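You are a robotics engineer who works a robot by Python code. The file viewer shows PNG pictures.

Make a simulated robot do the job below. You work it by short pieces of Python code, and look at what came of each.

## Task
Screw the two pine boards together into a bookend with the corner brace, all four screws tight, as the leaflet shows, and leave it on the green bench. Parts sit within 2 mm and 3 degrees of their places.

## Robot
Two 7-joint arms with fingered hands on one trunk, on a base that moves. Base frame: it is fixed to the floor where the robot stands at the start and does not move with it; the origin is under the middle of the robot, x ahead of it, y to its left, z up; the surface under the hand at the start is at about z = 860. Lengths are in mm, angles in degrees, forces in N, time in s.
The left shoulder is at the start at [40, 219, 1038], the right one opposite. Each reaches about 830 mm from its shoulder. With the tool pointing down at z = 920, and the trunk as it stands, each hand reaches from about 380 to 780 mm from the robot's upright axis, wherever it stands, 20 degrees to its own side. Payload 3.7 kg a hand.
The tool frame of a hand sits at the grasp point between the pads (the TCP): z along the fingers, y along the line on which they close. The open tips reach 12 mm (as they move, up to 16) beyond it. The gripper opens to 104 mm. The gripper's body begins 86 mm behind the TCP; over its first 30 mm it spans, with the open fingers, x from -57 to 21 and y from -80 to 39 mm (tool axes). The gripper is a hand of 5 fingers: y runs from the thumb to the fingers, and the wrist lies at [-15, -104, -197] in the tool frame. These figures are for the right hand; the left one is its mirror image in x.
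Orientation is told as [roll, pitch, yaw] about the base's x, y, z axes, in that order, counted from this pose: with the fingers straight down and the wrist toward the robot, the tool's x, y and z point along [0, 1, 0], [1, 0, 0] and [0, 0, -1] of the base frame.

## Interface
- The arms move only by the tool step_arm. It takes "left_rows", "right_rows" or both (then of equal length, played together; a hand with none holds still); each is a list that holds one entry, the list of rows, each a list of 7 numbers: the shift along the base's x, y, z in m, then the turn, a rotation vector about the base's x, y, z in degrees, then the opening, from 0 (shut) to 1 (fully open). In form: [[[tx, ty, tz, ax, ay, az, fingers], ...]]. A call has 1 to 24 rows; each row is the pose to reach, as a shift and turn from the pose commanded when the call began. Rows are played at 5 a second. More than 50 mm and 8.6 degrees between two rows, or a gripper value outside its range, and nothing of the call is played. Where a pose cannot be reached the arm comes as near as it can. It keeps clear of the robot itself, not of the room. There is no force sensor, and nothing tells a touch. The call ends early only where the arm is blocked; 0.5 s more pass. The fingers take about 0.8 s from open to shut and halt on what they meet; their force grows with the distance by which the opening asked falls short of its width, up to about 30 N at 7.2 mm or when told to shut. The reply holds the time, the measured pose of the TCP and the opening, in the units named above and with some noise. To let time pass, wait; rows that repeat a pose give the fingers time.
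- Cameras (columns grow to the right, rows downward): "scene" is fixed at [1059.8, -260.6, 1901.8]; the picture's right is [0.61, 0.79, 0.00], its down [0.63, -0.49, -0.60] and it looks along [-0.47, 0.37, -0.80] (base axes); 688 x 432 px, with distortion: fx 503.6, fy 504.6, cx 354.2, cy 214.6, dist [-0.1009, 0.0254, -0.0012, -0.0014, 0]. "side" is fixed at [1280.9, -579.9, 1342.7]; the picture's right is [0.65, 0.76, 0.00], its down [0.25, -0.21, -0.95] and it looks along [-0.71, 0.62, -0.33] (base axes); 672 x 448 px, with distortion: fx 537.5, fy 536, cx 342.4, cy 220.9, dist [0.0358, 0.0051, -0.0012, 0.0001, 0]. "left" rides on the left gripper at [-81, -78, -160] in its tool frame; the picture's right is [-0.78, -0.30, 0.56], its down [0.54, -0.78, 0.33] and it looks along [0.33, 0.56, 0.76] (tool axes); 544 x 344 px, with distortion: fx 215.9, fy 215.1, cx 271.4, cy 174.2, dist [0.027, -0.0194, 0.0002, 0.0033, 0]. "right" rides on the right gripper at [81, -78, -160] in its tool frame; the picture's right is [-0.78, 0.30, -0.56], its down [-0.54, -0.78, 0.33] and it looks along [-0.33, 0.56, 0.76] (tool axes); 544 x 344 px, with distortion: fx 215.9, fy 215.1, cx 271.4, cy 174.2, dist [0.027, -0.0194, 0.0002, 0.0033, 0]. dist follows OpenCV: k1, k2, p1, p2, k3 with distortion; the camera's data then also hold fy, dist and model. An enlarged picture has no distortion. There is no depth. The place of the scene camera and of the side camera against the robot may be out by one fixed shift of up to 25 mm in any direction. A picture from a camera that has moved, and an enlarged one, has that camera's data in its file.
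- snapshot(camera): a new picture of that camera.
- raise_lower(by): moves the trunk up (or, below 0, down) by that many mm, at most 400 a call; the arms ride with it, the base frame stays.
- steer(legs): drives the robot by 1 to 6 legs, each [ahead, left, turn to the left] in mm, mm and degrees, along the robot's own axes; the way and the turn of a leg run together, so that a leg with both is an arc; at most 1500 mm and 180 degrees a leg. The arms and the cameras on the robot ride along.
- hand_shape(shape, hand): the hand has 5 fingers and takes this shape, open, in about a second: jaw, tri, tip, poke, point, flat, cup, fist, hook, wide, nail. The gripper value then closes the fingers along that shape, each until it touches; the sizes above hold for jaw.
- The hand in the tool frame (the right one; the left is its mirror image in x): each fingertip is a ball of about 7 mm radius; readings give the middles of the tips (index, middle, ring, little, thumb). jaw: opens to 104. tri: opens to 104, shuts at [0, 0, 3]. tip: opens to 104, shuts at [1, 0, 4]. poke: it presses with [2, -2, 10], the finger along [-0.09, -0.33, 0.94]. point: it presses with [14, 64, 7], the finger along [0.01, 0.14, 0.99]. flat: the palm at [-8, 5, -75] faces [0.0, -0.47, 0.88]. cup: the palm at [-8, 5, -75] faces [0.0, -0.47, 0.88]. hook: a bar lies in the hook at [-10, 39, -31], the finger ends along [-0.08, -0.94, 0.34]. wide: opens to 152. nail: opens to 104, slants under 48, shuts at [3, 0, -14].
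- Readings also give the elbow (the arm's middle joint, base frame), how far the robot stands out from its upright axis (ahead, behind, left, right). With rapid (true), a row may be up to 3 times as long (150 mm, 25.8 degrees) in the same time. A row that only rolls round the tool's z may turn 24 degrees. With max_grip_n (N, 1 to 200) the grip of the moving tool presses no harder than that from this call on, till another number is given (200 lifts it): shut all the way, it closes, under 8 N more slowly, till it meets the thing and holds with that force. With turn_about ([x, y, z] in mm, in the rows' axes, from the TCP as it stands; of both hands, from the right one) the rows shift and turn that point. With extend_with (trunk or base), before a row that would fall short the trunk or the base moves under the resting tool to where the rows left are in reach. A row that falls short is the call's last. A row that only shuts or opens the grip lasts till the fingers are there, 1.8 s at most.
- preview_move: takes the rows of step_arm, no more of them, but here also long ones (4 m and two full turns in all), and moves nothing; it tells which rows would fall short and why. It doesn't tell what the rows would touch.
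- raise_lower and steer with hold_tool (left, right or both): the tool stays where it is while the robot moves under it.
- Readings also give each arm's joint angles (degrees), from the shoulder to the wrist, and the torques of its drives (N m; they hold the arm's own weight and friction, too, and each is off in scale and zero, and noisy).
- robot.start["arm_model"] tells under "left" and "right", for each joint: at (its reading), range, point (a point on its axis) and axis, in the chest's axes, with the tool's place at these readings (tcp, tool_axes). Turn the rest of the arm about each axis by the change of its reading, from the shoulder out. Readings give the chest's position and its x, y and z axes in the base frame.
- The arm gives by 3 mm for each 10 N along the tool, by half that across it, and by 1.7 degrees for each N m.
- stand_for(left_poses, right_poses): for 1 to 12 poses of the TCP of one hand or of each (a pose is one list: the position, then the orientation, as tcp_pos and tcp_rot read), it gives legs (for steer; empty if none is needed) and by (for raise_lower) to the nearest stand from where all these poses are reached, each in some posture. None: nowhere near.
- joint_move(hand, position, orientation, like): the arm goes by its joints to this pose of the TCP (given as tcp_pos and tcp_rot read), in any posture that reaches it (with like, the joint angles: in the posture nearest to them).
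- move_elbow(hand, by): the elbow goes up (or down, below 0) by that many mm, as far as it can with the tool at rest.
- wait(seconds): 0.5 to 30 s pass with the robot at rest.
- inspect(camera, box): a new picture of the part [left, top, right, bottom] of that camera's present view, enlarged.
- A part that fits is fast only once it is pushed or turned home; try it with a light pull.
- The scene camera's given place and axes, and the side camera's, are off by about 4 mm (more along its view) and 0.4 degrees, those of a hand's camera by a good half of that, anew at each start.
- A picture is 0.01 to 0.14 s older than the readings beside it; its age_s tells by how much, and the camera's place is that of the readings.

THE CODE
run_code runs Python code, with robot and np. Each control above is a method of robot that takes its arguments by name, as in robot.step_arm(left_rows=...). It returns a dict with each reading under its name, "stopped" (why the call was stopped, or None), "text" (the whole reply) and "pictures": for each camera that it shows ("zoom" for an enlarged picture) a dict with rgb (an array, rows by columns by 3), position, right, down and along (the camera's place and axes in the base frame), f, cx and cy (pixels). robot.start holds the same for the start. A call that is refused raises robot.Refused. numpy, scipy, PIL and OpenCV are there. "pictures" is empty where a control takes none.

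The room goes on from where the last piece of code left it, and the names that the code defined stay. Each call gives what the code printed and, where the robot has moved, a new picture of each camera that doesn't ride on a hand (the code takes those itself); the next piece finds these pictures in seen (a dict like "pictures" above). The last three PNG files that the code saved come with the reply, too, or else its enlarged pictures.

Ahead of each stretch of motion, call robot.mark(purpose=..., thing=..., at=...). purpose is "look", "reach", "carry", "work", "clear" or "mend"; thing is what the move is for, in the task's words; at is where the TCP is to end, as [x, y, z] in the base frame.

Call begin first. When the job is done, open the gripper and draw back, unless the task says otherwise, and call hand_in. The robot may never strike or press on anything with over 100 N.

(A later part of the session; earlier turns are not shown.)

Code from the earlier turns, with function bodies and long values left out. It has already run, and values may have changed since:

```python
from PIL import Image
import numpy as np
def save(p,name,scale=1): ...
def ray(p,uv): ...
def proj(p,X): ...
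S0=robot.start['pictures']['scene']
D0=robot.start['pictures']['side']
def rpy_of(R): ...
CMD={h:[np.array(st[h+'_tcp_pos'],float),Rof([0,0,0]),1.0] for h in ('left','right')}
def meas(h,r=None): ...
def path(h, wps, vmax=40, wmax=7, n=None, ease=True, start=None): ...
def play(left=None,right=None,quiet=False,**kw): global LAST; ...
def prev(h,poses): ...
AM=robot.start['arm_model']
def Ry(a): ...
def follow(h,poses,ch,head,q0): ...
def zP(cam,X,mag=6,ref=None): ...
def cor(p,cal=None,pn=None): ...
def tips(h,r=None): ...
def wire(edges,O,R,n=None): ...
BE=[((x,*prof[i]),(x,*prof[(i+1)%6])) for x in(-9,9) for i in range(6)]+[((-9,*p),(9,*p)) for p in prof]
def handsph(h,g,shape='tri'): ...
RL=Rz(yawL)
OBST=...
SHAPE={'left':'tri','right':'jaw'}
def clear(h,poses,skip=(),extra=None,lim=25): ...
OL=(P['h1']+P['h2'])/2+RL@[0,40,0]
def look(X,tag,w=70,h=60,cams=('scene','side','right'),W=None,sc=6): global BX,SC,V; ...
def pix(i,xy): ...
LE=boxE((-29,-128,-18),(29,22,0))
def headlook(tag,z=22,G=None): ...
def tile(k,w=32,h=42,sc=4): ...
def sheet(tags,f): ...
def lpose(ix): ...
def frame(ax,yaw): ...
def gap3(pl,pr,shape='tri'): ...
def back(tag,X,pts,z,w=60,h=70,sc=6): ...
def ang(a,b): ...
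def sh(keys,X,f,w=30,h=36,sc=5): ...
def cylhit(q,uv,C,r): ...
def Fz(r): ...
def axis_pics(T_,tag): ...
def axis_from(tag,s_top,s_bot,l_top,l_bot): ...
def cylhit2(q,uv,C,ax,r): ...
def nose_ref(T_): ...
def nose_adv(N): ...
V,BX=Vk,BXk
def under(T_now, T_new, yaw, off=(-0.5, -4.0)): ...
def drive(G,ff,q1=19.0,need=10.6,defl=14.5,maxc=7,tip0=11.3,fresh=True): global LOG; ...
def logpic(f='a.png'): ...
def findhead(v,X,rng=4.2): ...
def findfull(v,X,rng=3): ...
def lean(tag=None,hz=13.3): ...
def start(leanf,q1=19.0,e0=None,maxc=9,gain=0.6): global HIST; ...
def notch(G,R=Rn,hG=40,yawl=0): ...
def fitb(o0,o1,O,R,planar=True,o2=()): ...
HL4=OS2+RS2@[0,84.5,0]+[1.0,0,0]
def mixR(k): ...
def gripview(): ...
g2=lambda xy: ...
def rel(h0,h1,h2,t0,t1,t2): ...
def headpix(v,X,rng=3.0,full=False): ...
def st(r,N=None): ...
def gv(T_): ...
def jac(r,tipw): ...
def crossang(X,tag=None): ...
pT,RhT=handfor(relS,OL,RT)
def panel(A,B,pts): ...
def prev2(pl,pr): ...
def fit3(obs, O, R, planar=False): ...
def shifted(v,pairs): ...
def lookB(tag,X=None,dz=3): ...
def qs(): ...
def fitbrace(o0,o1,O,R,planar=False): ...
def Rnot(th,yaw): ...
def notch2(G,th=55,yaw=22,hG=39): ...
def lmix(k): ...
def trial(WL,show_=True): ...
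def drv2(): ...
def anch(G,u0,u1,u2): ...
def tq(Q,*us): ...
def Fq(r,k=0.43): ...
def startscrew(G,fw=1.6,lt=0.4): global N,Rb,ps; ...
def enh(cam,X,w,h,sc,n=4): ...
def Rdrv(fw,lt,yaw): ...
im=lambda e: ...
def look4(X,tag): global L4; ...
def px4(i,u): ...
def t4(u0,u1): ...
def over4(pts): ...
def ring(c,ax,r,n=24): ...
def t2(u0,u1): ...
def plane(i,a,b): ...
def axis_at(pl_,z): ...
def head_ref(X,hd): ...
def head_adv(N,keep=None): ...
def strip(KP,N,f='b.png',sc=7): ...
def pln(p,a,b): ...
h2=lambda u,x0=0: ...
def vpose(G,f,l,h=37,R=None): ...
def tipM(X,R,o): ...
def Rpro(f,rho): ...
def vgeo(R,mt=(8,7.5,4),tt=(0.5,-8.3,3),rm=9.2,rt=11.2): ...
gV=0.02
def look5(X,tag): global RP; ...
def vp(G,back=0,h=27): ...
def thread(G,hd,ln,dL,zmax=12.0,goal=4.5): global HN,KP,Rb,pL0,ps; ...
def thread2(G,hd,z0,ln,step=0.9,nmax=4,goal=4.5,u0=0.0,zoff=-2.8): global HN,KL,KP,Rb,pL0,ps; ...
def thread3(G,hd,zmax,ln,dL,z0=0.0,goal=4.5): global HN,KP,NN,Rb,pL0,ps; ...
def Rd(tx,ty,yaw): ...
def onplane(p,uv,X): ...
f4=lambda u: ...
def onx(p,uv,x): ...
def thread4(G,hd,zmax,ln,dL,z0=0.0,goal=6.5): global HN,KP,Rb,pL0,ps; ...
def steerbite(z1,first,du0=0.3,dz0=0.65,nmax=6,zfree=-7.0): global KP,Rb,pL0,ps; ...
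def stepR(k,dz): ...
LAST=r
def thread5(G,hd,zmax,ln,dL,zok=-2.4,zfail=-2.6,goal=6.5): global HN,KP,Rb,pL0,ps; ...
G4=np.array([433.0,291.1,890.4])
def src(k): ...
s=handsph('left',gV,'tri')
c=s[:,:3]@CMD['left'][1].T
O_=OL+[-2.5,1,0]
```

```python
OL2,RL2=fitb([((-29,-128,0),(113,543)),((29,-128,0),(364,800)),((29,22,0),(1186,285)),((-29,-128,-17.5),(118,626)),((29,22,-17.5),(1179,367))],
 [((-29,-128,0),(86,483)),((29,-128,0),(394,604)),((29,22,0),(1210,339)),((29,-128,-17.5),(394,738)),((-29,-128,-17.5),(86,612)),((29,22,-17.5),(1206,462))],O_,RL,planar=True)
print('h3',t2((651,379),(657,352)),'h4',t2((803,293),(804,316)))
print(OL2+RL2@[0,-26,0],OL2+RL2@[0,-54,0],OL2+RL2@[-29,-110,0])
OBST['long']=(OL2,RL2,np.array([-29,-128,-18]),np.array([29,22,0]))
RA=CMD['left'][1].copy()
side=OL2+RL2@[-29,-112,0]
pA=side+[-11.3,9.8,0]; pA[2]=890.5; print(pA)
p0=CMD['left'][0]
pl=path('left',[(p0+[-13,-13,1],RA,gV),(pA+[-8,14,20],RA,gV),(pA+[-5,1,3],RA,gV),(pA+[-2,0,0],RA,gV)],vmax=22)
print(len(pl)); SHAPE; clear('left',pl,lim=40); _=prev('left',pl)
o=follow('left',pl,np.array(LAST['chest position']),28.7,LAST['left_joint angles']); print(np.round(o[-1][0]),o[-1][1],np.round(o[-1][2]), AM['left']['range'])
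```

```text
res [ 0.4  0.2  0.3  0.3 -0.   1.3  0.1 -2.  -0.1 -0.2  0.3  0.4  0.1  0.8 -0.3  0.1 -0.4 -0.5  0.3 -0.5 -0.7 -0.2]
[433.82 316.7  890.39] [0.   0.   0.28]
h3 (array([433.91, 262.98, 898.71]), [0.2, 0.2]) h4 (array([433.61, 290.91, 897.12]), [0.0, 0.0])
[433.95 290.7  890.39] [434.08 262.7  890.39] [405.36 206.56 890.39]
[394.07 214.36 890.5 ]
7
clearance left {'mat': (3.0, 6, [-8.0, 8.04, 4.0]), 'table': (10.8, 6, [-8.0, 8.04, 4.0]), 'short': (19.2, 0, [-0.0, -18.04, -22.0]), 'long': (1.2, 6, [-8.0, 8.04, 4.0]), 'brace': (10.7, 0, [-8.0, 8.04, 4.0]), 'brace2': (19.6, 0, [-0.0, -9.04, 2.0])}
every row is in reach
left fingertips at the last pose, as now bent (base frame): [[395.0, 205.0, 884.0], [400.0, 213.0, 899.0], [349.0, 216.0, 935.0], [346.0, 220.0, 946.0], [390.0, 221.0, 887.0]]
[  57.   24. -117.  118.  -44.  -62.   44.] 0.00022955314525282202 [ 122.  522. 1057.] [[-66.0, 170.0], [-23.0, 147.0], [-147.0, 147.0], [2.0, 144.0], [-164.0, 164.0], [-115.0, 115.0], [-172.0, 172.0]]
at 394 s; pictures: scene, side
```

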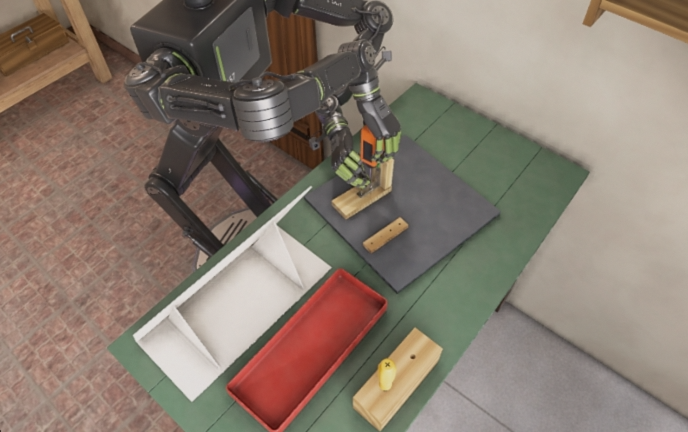

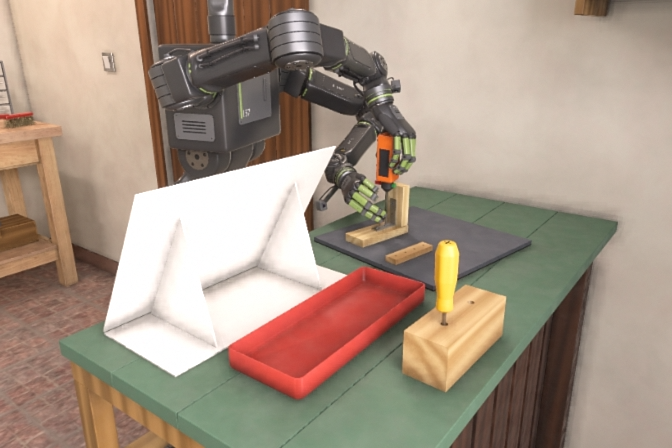

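```python
pA2=pA+[-0.5,0,0]
pl=path('left',[(p0+[-13,-13,1],RA,gV),(pA+[-8,14,20],RA,gV),(pA+[-5,1,3],RA,gV),(pA2,RA,gV)],vmax=20)
robot.mark(purpose='reach',thing='steady the long board',at=[float(v) for v in pA2])
pR_,RR_,_=CMD['right']
r=play(left=pl,right=[(pR_+[0.4,0,0],RR_,0),(pR_+[1.0,0,0],RR_,0)],quiet=True)
print(r['time_s'],r['left_tcp_pos'],r['left_tcp_rot'],r['left_fingertips'],r['left_joint torques'],r['left_elbow']); print(r['right_joint torques'],r['right_tcp_pos'],r['right_tcp_rot'],CMD['right'][0],rpy_of(CMD['right'][1]))
look(OL2+[0,-55,10],'lb2',w=215,h=145,cams=('scene','side'),W=None,sc=3)
p=zP('left',np.array([420,245,893.]),2); save(p,'c.png',2)
```

```text
396.7 [391.3, 215.3, 892.4] [62.0, -17.2, -61.9] [[-7.8, 7.4, 3.8], [8.8, 7.9, 4.5], [25.3, -6.4, -55.0], [35.9, -8.7, -61.4], [0.1, -8.6, 3.0]] [7.1, -0.51, 4.63, 3.19, -0.77, -0.29, -0.08] [122.3, 522.8, 1053.9]
[16.41, -0.17, 6.29, -1.47, -0.34, 0.31, -0.06] [440.7, 300.2, 1037.3] [-8.0, 10.0, 13.0] [ 441.93  298.94 1035.53] [-8.22 10.34 13.11]
at 397 s; pictures: scene, side, a.png, b.png, c.png
```

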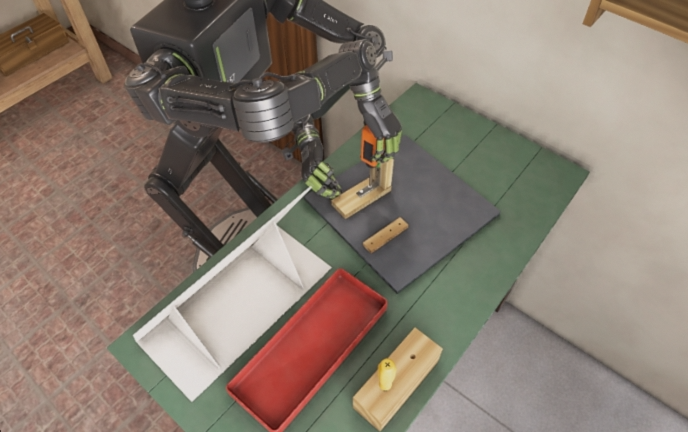

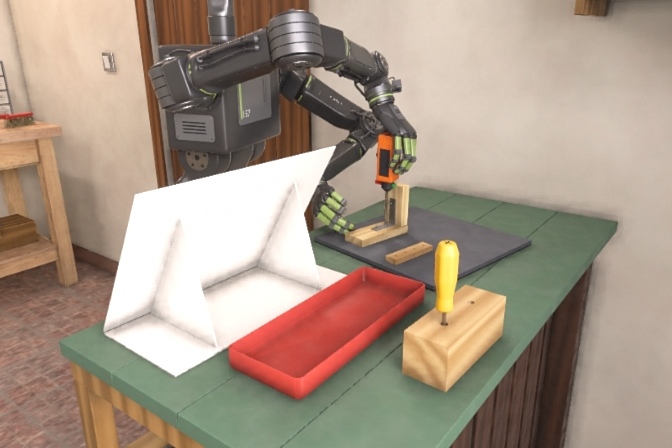

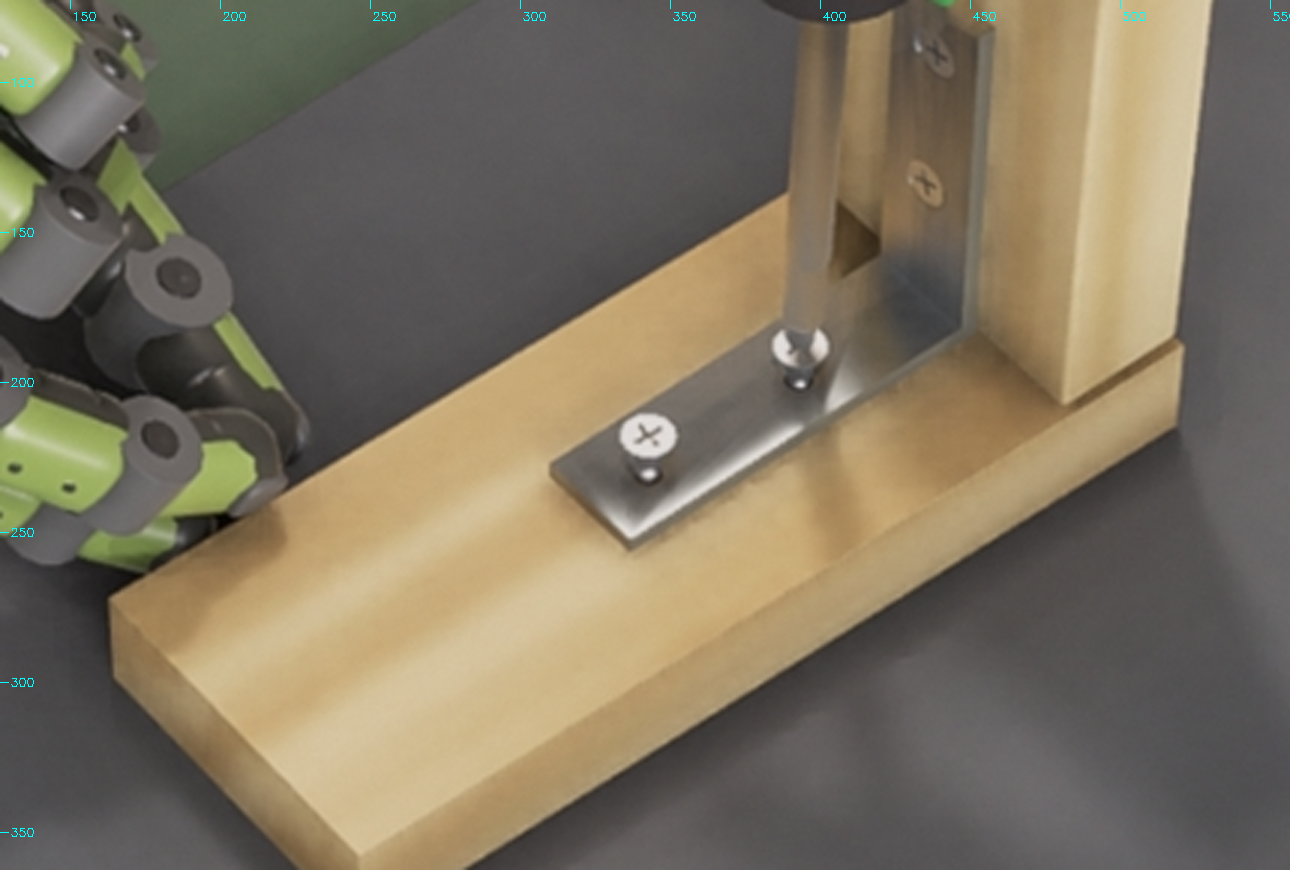

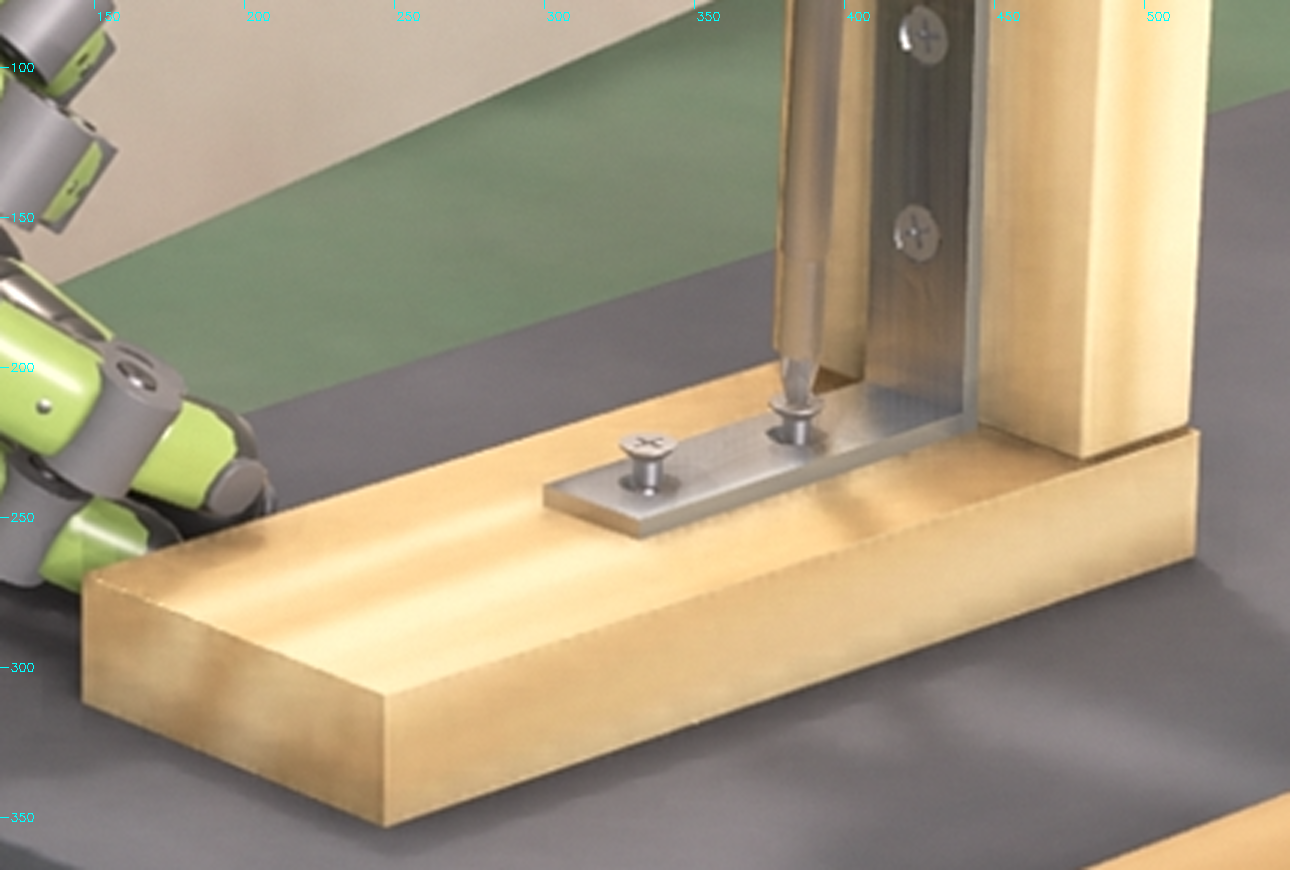

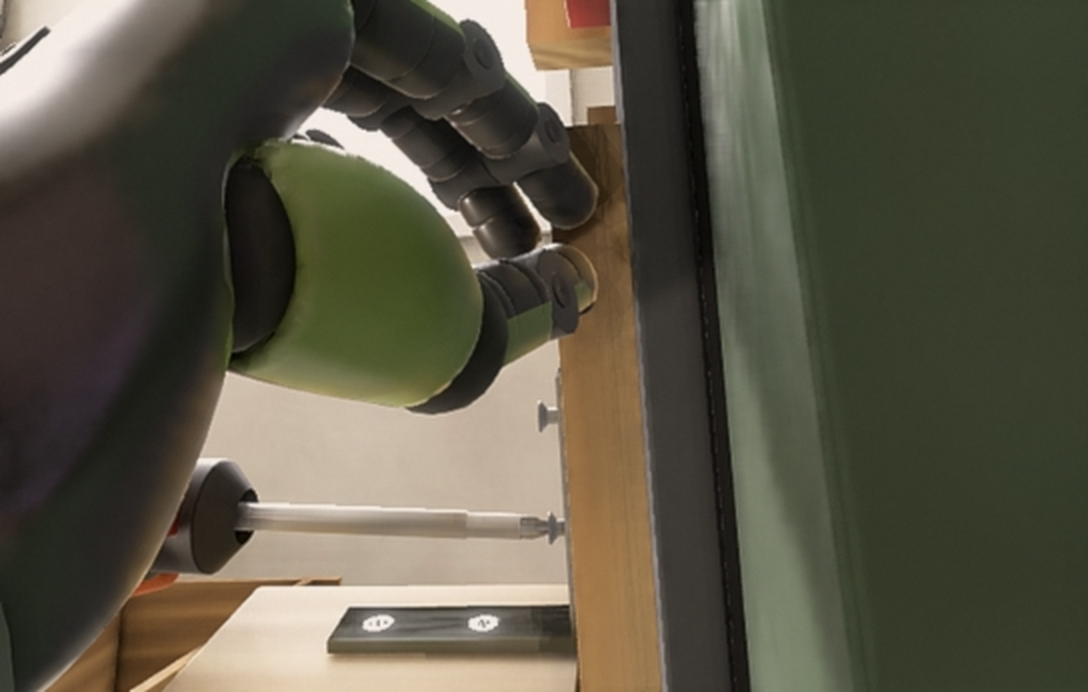

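```python
def plane(q,u0,u1):
    a,b=ray(q,u0),ray(q,u1)
    a=a[1] if isinstance(a,tuple) else a; b=b[1] if isinstance(b,tuple) else b
    n=np.cross(a,b); return np.array(q['position'],float),n/np.linalg.norm(n)
g2_=lambda u:((u[0]+.5)/2-.5,(u[1]+.5)/2-.5)
PL=[plane(cor(p),g2_((250,515.5)),g2_((515,526))),plane(cor(V[1]),pix(1,(811,10)),pix(1,(799,345))),plane(cor(V[0]),pix(0,(824,30)),pix(0,(804,315)))]
for pp in (PL[:2],[PL[0],PL[2]],PL):
    a,b=axis_at(pp,897),axis_at(pp,977); print(np.round(a,1),np.round(b,1),np.round(np.degrees((b-a)[:2]/80),1))
GV=[zP('side',G4+[0,0,125],3,D0),zP('scene',G4+[0,0,110],4,S0)]; save(GV[0],'a.png',2); save(GV[1],'b.png',2)
print(LAST['right_fingertips'])
```

```text
[430.4 293.  897. ] [434.3 290.1 977. ] [ 2.8 -2.1]
[430.5 293.  897. ] [435.4 290.5 977. ] [ 3.6 -1.8]
[430.4 293.  897. ] [434.8 290.3 977. ] [ 3.1 -1.9]
[[6.9, 22.8, 4.6], [-10.8, 24.7, 2.7], [-27.5, 26.6, 0.0], [-42.7, 20.8, -11.9], [-4.2, -27.2, 2.9]]
at 397 s; pictures: a.png, b.png
```

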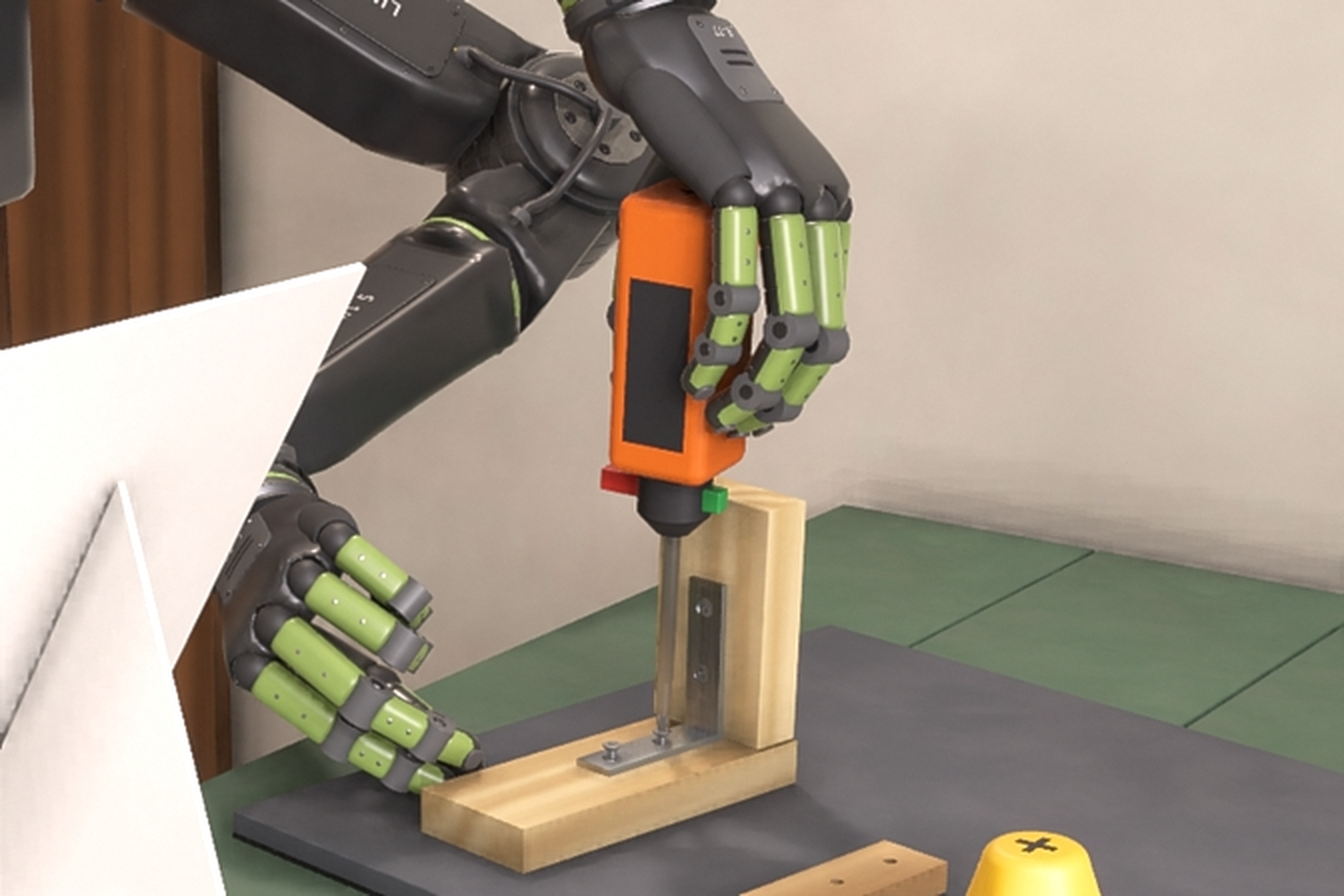

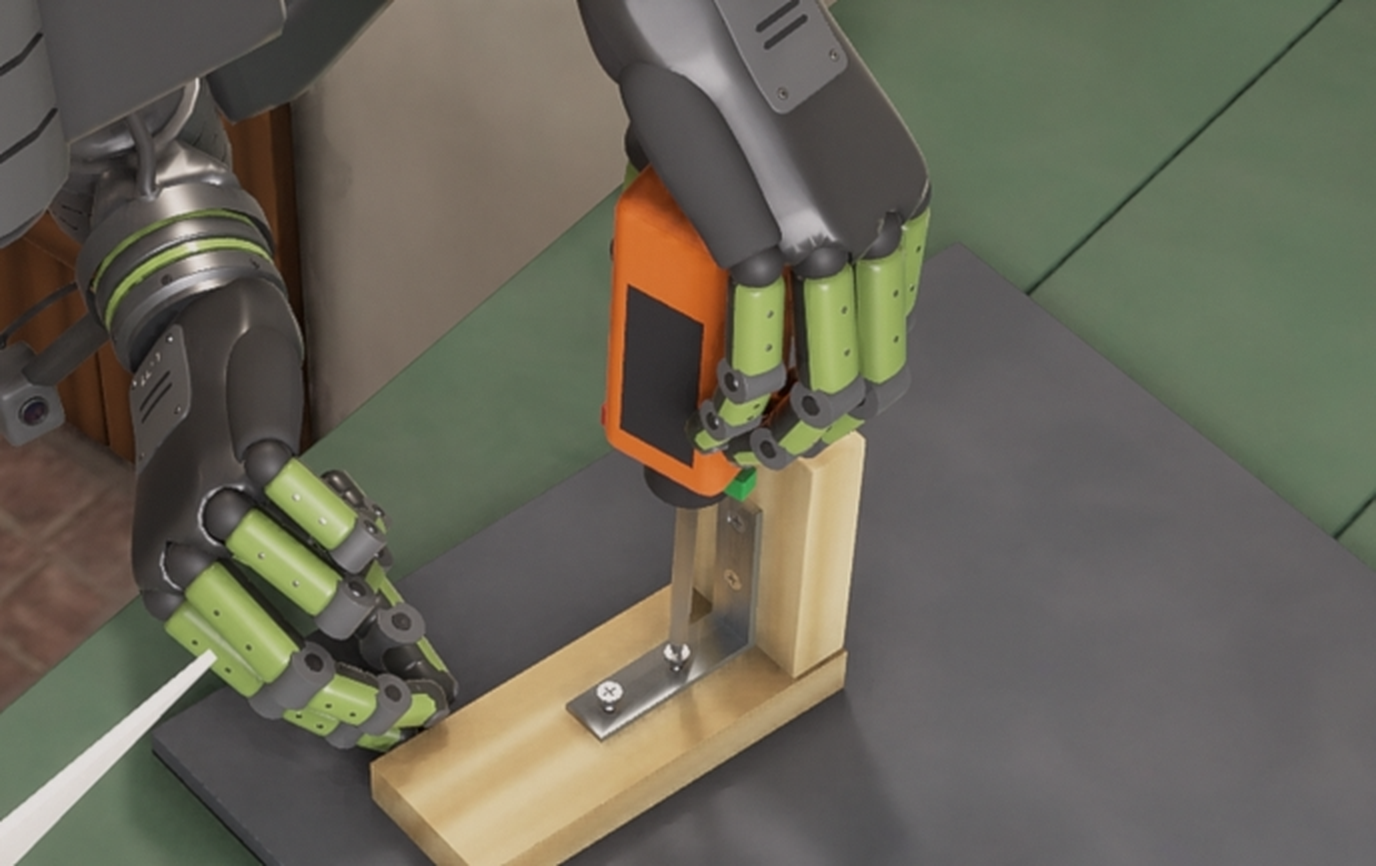

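```python
pS,RS_,_=CMD['right']; pS=pS.copy(); RS_=RS_.copy(); TIP=np.array([432.5,291.0,894.5])
def pressrow(z,k,dy):
    Q=Ry(-1.5*k)
    return (TIP+Q@(pS-TIP)+[0,dy,-z],Q@RS_,0)
N4=nose_ref(TIP)
def st2(r,N=None):
    s='t %.1f F %.0f'%(r['time_s'],(16.9-r['right_joint torques'][0])/0.42)
    if N: s+=' adv %.2f (%.2f)'%nose_adv(N)[:2]
    f=r['right_fingertips'];print(s,r['right_tcp_pos'],r['right_tcp_rot'],r['right_joint torques'],'twist %.0f'%np.degrees(np.arctan2(f[2][1]-f[0][1],34)),'thumb',f[4],'L',r['left_tcp_pos'])
robot.mark(purpose='work',thing='drive the fourth screw tight',at=[float(v) for v in pressrow(23.5,1,-4.5)[0]])
pL1=CMD['left'][0]+[2.0,0,-0.5]
r=play(right=[pressrow(6,0.4,-1.5),pressrow(11,0.8,-2.6),pressrow(13.5,1,-3),pressrow(15,1,-3.2),pressrow(16.5,1,-3.4),pressrow(18,1,-3.6)],left=[(pL1,RA,gV)],quiet=True); st2(r,N4)
look(G4+[0,-10,6],'t4a',w=90,h=60,cams=('scene','side','left'))
```

```text
t 398.4 F 28 adv 4.13 (0.97) [437.8, 299.9, 1032.0] [-8.1, 8.2, 13.6] [4.96, -1.04, -1.0, 1.57, 1.53, -0.36, 0.19] twist 10 thumb [-8.1, -27.7, 1.2] L [391.5, 214.8, 890.4]
at 400 s; pictures: scene, side, a.png, b.png, c.png
```

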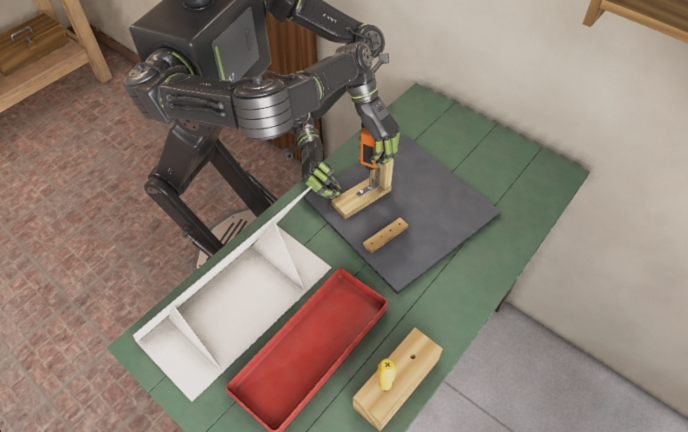

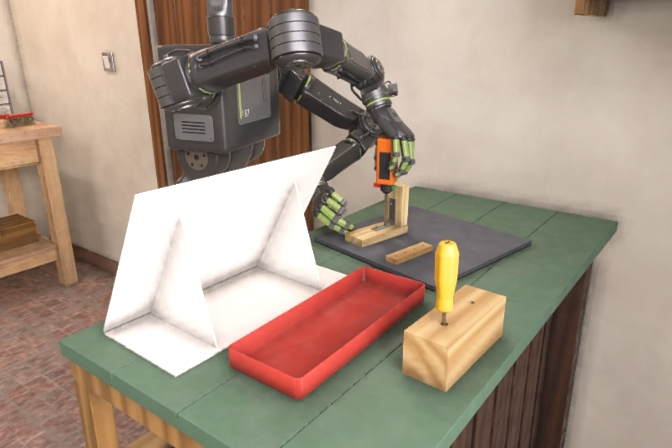

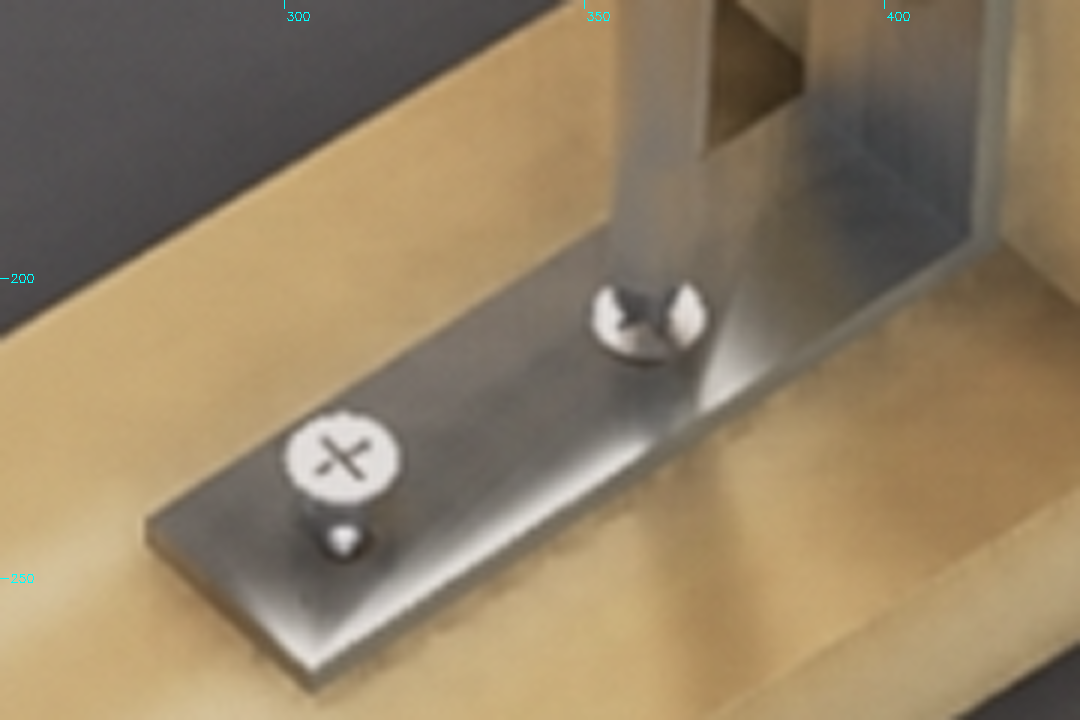

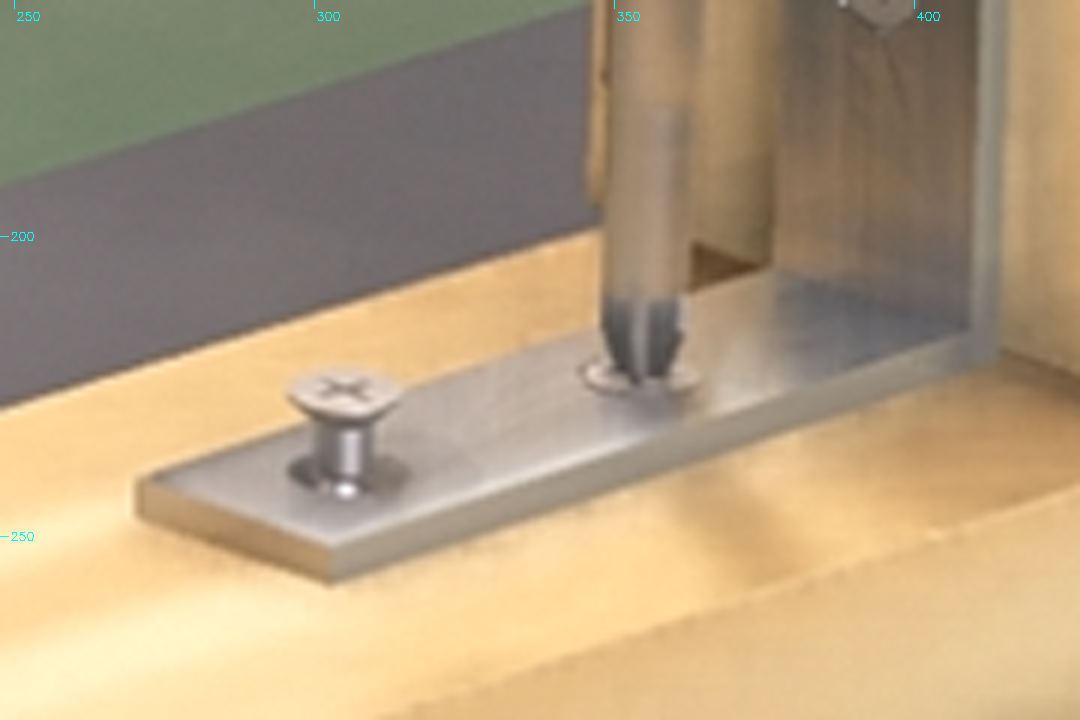

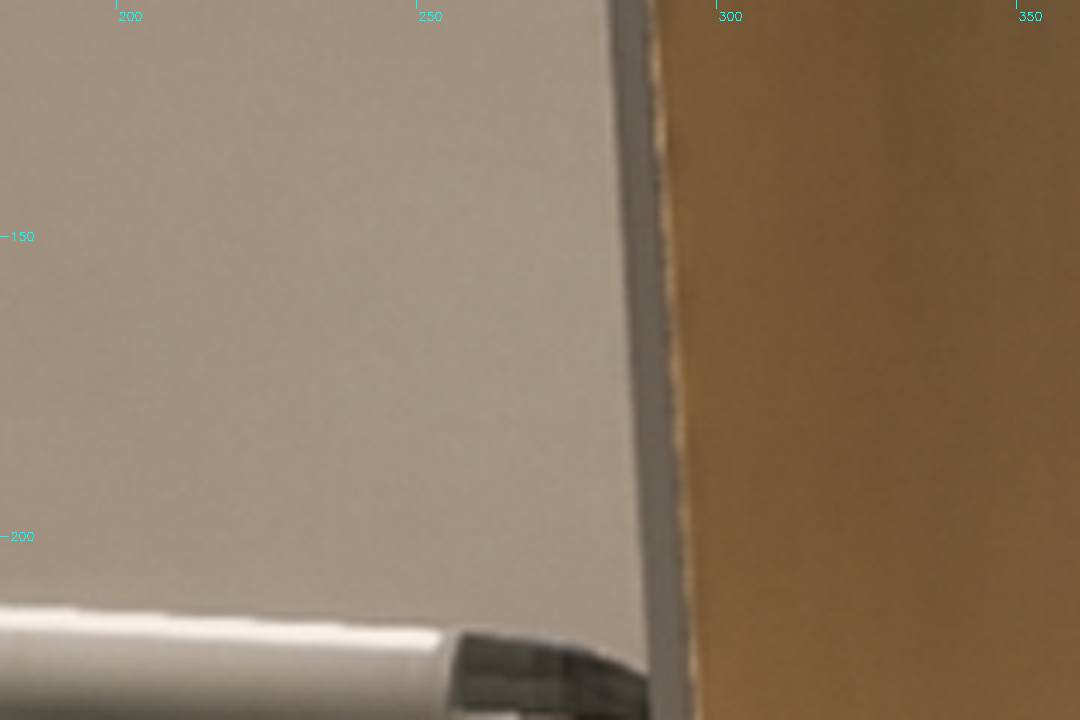

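```python
look(G4+[0,0,6],'t4b0',w=45,h=45,cams=('scene','side','left')); A0=[np.array(Image.open(f)) for f in ('a.png','b.png','c.png')]
r=play(right=[pressrow(21,1,-4.0),pressrow(23,1,-4.3),pressrow(23.5,1,-4.4)],quiet=True); st2(r,N4)
look(G4+[0,0,6],'t4b',w=45,h=45,cams=('scene','side','left')); A1=[np.array(Image.open(f)) for f in ('a.png','b.png','c.png')]
Image.fromarray(np.vstack([np.hstack(A0),np.hstack(A1)])).save('a.png')
GV=[zP('side',G4+[0,0,125],3,D0),zP('scene',G4+[0,0,110],4,S0)]; save(GV[0],'b.png',2); save(GV[1],'c.png',2)
```

```text
t 400.6 F 31 adv 6.55 (0.94) [437.7, 298.4, 1028.2] [-8.1, 7.9, 14.2] [3.81, -0.38, -1.86, 1.95, 2.44, -0.22, 0.32] twist 17 thumb [-12.7, -28.2, 2.2] L [391.1, 216.5, 889.9]
at 401 s; pictures: scene, side, a.png, b.png, c.png
```

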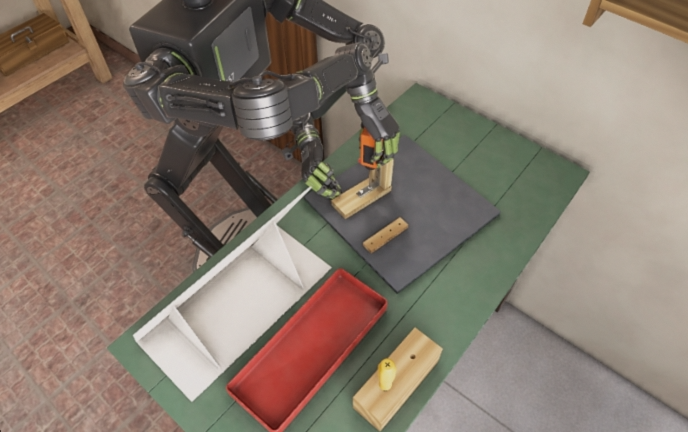

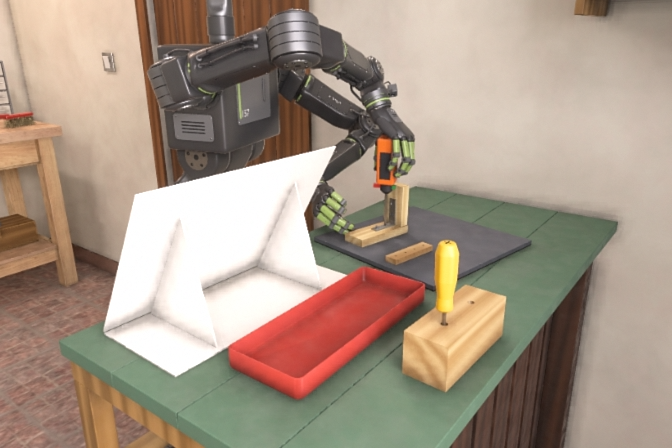

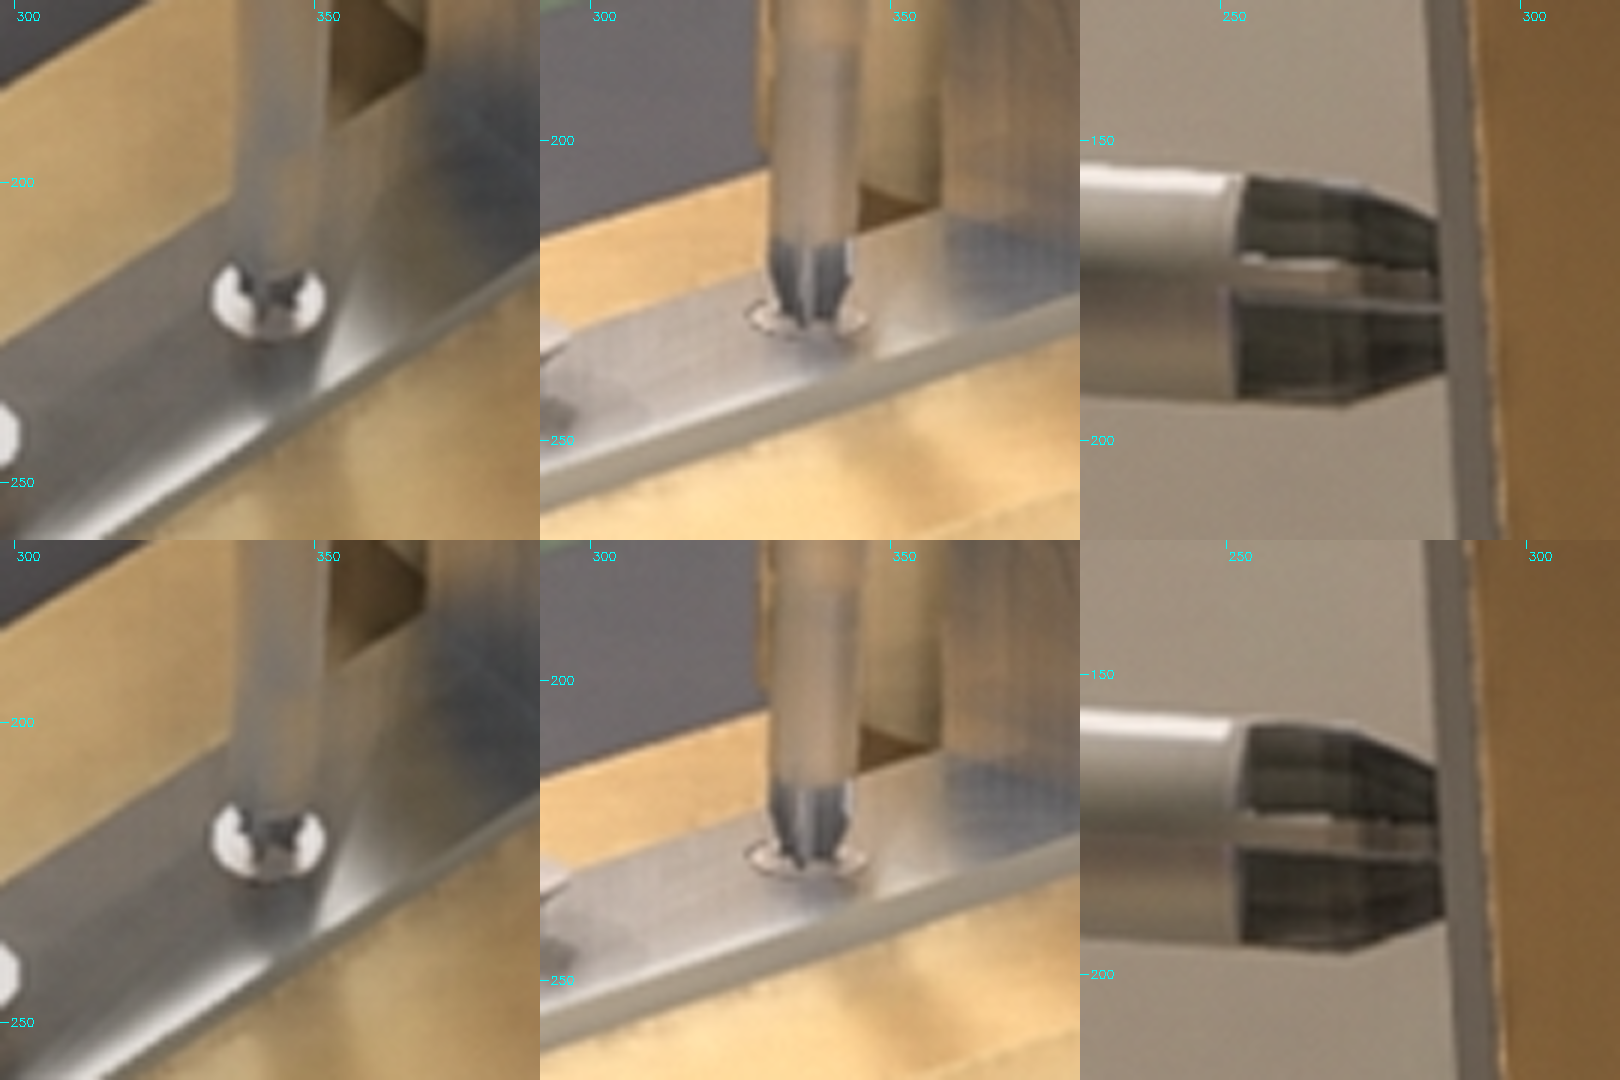

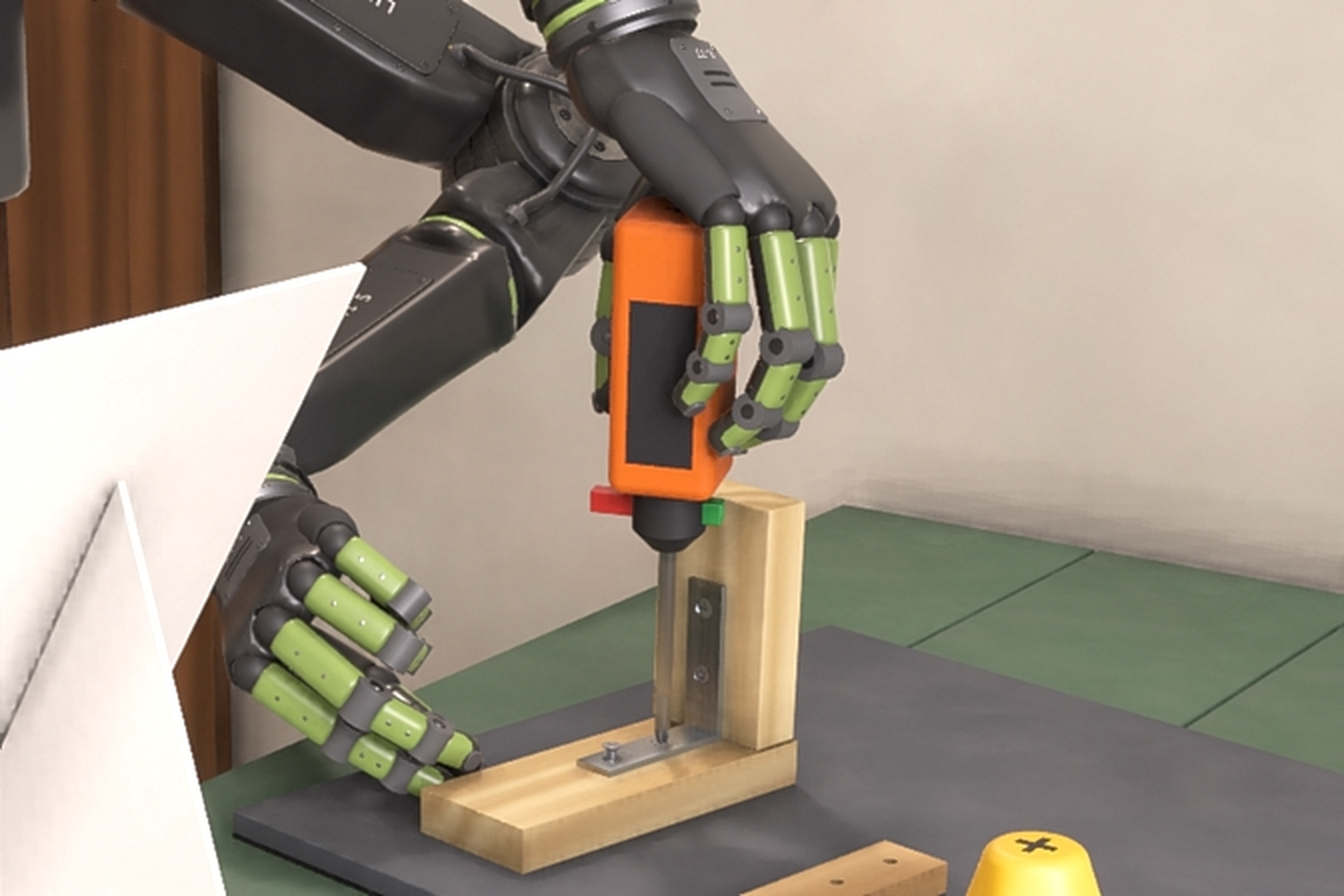

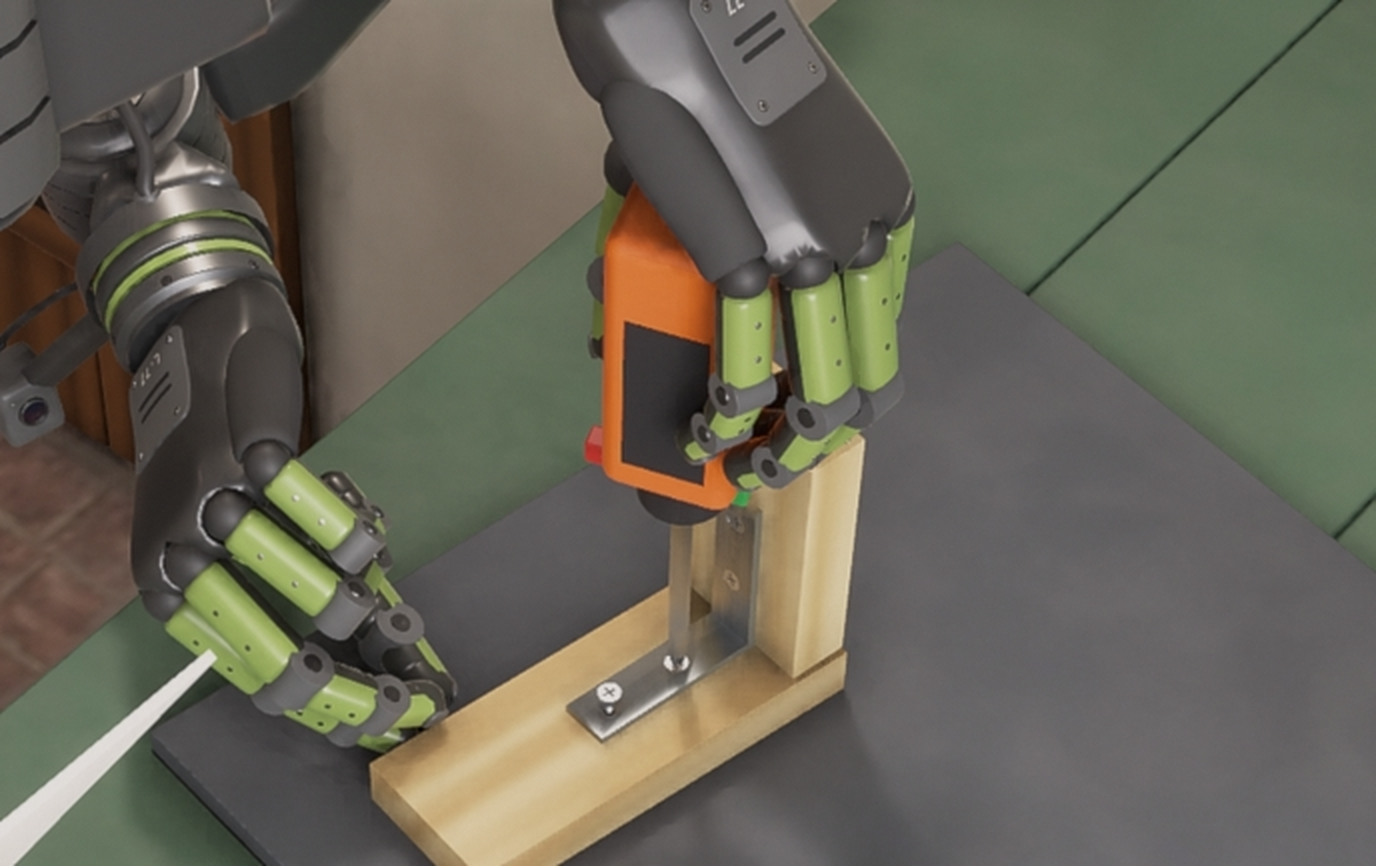

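```python
tau0=np.array([16.7,-0.17,6.45,-1.5,-0.34,0.31,-0.06])
def wrench(r,tipw,tau0=tau0):
    J=jac(r,tipw); d=tau0-np.array(r['right_joint torques'])
    sig=np.array([0.4,0.4,0.3,0.3,0.15,0.15,0.05]); pri=np.diag([1/30,1/30,1/100,1/0.15,1/0.15,1/5])
    A=np.vstack([J/sig[:,None],pri]); b=np.r_[d/sig,np.zeros(6)]
    w=np.linalg.lstsq(A,b,rcond=None)[0]; return np.round(w,2),np.round(d-J@w,2)
J=jac(LAST,G4); print(np.round(J,3))
print(wrench(LAST,G4))
print(wrench(dict(LAST,**{'right_joint torques':[4.96, -1.04, -1.0, 1.57, 1.53, -0.36, 0.19]}),G4))
print(LAST['right_fingertips'],CMD['right'][0],rpy_of(CMD['right'][1]))
```

```text
[[ 0.29  0.16  0.41  0.48 -0.88 -0.  ]
 [ 0.3  -0.17  0.06  0.26  0.14 -0.95]
 [-0.19  0.39  0.27  0.92  0.26  0.29]
 [-0.31 -0.16 -0.09 -0.33  0.14  0.93]
 [-0.31 -0.15 -0.06 -0.38  0.88 -0.27]
 [ 0.16 -0.3   0.03 -0.76 -0.47 -0.45]
 [-0.    0.11 -0.    0.5   0.01 -0.87]]
(array([ 1.8 ,  2.06, 29.13, -0.13, -0.03,  0.6 ]), array([ 0.12, -1.08, -0.13, -0.63,  0.08,  0.07, -0.01]))
(array([ 0.59,  0.62, 27.59, -0.09,  0.07,  0.29]), array([ 0.25, -0.53, -0.21, -0.7 ,  0.15, -0.04, -0.02]))
[[7.3, 18.5, 3.3], [-10.7, 24.0, 2.8], [-27.4, 29.2, 0.1], [-43.0, 19.1, -12.7], [-12.7, -28.2, 2.2]] [ 438.23  294.54 1012.23] [-8.57  8.88 13.05]
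at 401 s; pictures: none, as the robot has not moved
```

```python
r=play(right=[pressrow(26,1,-4.8),pressrow(27.5,1,-5.0),pressrow(27.5,1,-5.0)],quiet=True); st2(r,N4); print(wrench(r,G4),r['right_fingertips'])
look(G4+[0,0,6],'t4c',w=45,h=45,cams=('scene','side','left')); A2=[np.array(Image.open(f)) for f in ('a.png','b.png','c.png')]
Image.fromarray(np.vstack([np.hstack(A1),np.hstack(A2)])).save('a.png')
GV=[zP('side',G4+[0,0,125],3,D0),zP('scene',G4+[0,0,110],4,S0)]; save(GV[0],'b.png',2); save(GV[1],'c.png',2)
```

```text
t 401.5 F 39 adv 6.50 (0.94) [437.8, 298.4, 1027.7] [-7.9, 7.6, 14.4] [0.35, -0.83, -3.95, 2.8, 3.02, -0.46, 0.47] twist 19 thumb [-13.9, -28.2, 1.0] L [391.3, 216.8, 889.7]
(array([ 2.14,  1.97, 37.23, -0.14,  0.01,  0.75]), array([ 0.19, -1.09, -0.19, -0.82,  0.13,  0.03, -0.01])) [[7.0, 17.2, 2.9], [-10.7, 24.0, 2.8], [-27.4, 29.2, 0.1], [-43.0, 19.1, -12.7], [-13.9, -28.2, 1.0]]
at 402 s; pictures: scene, side, a.png, b.png, c.png
```

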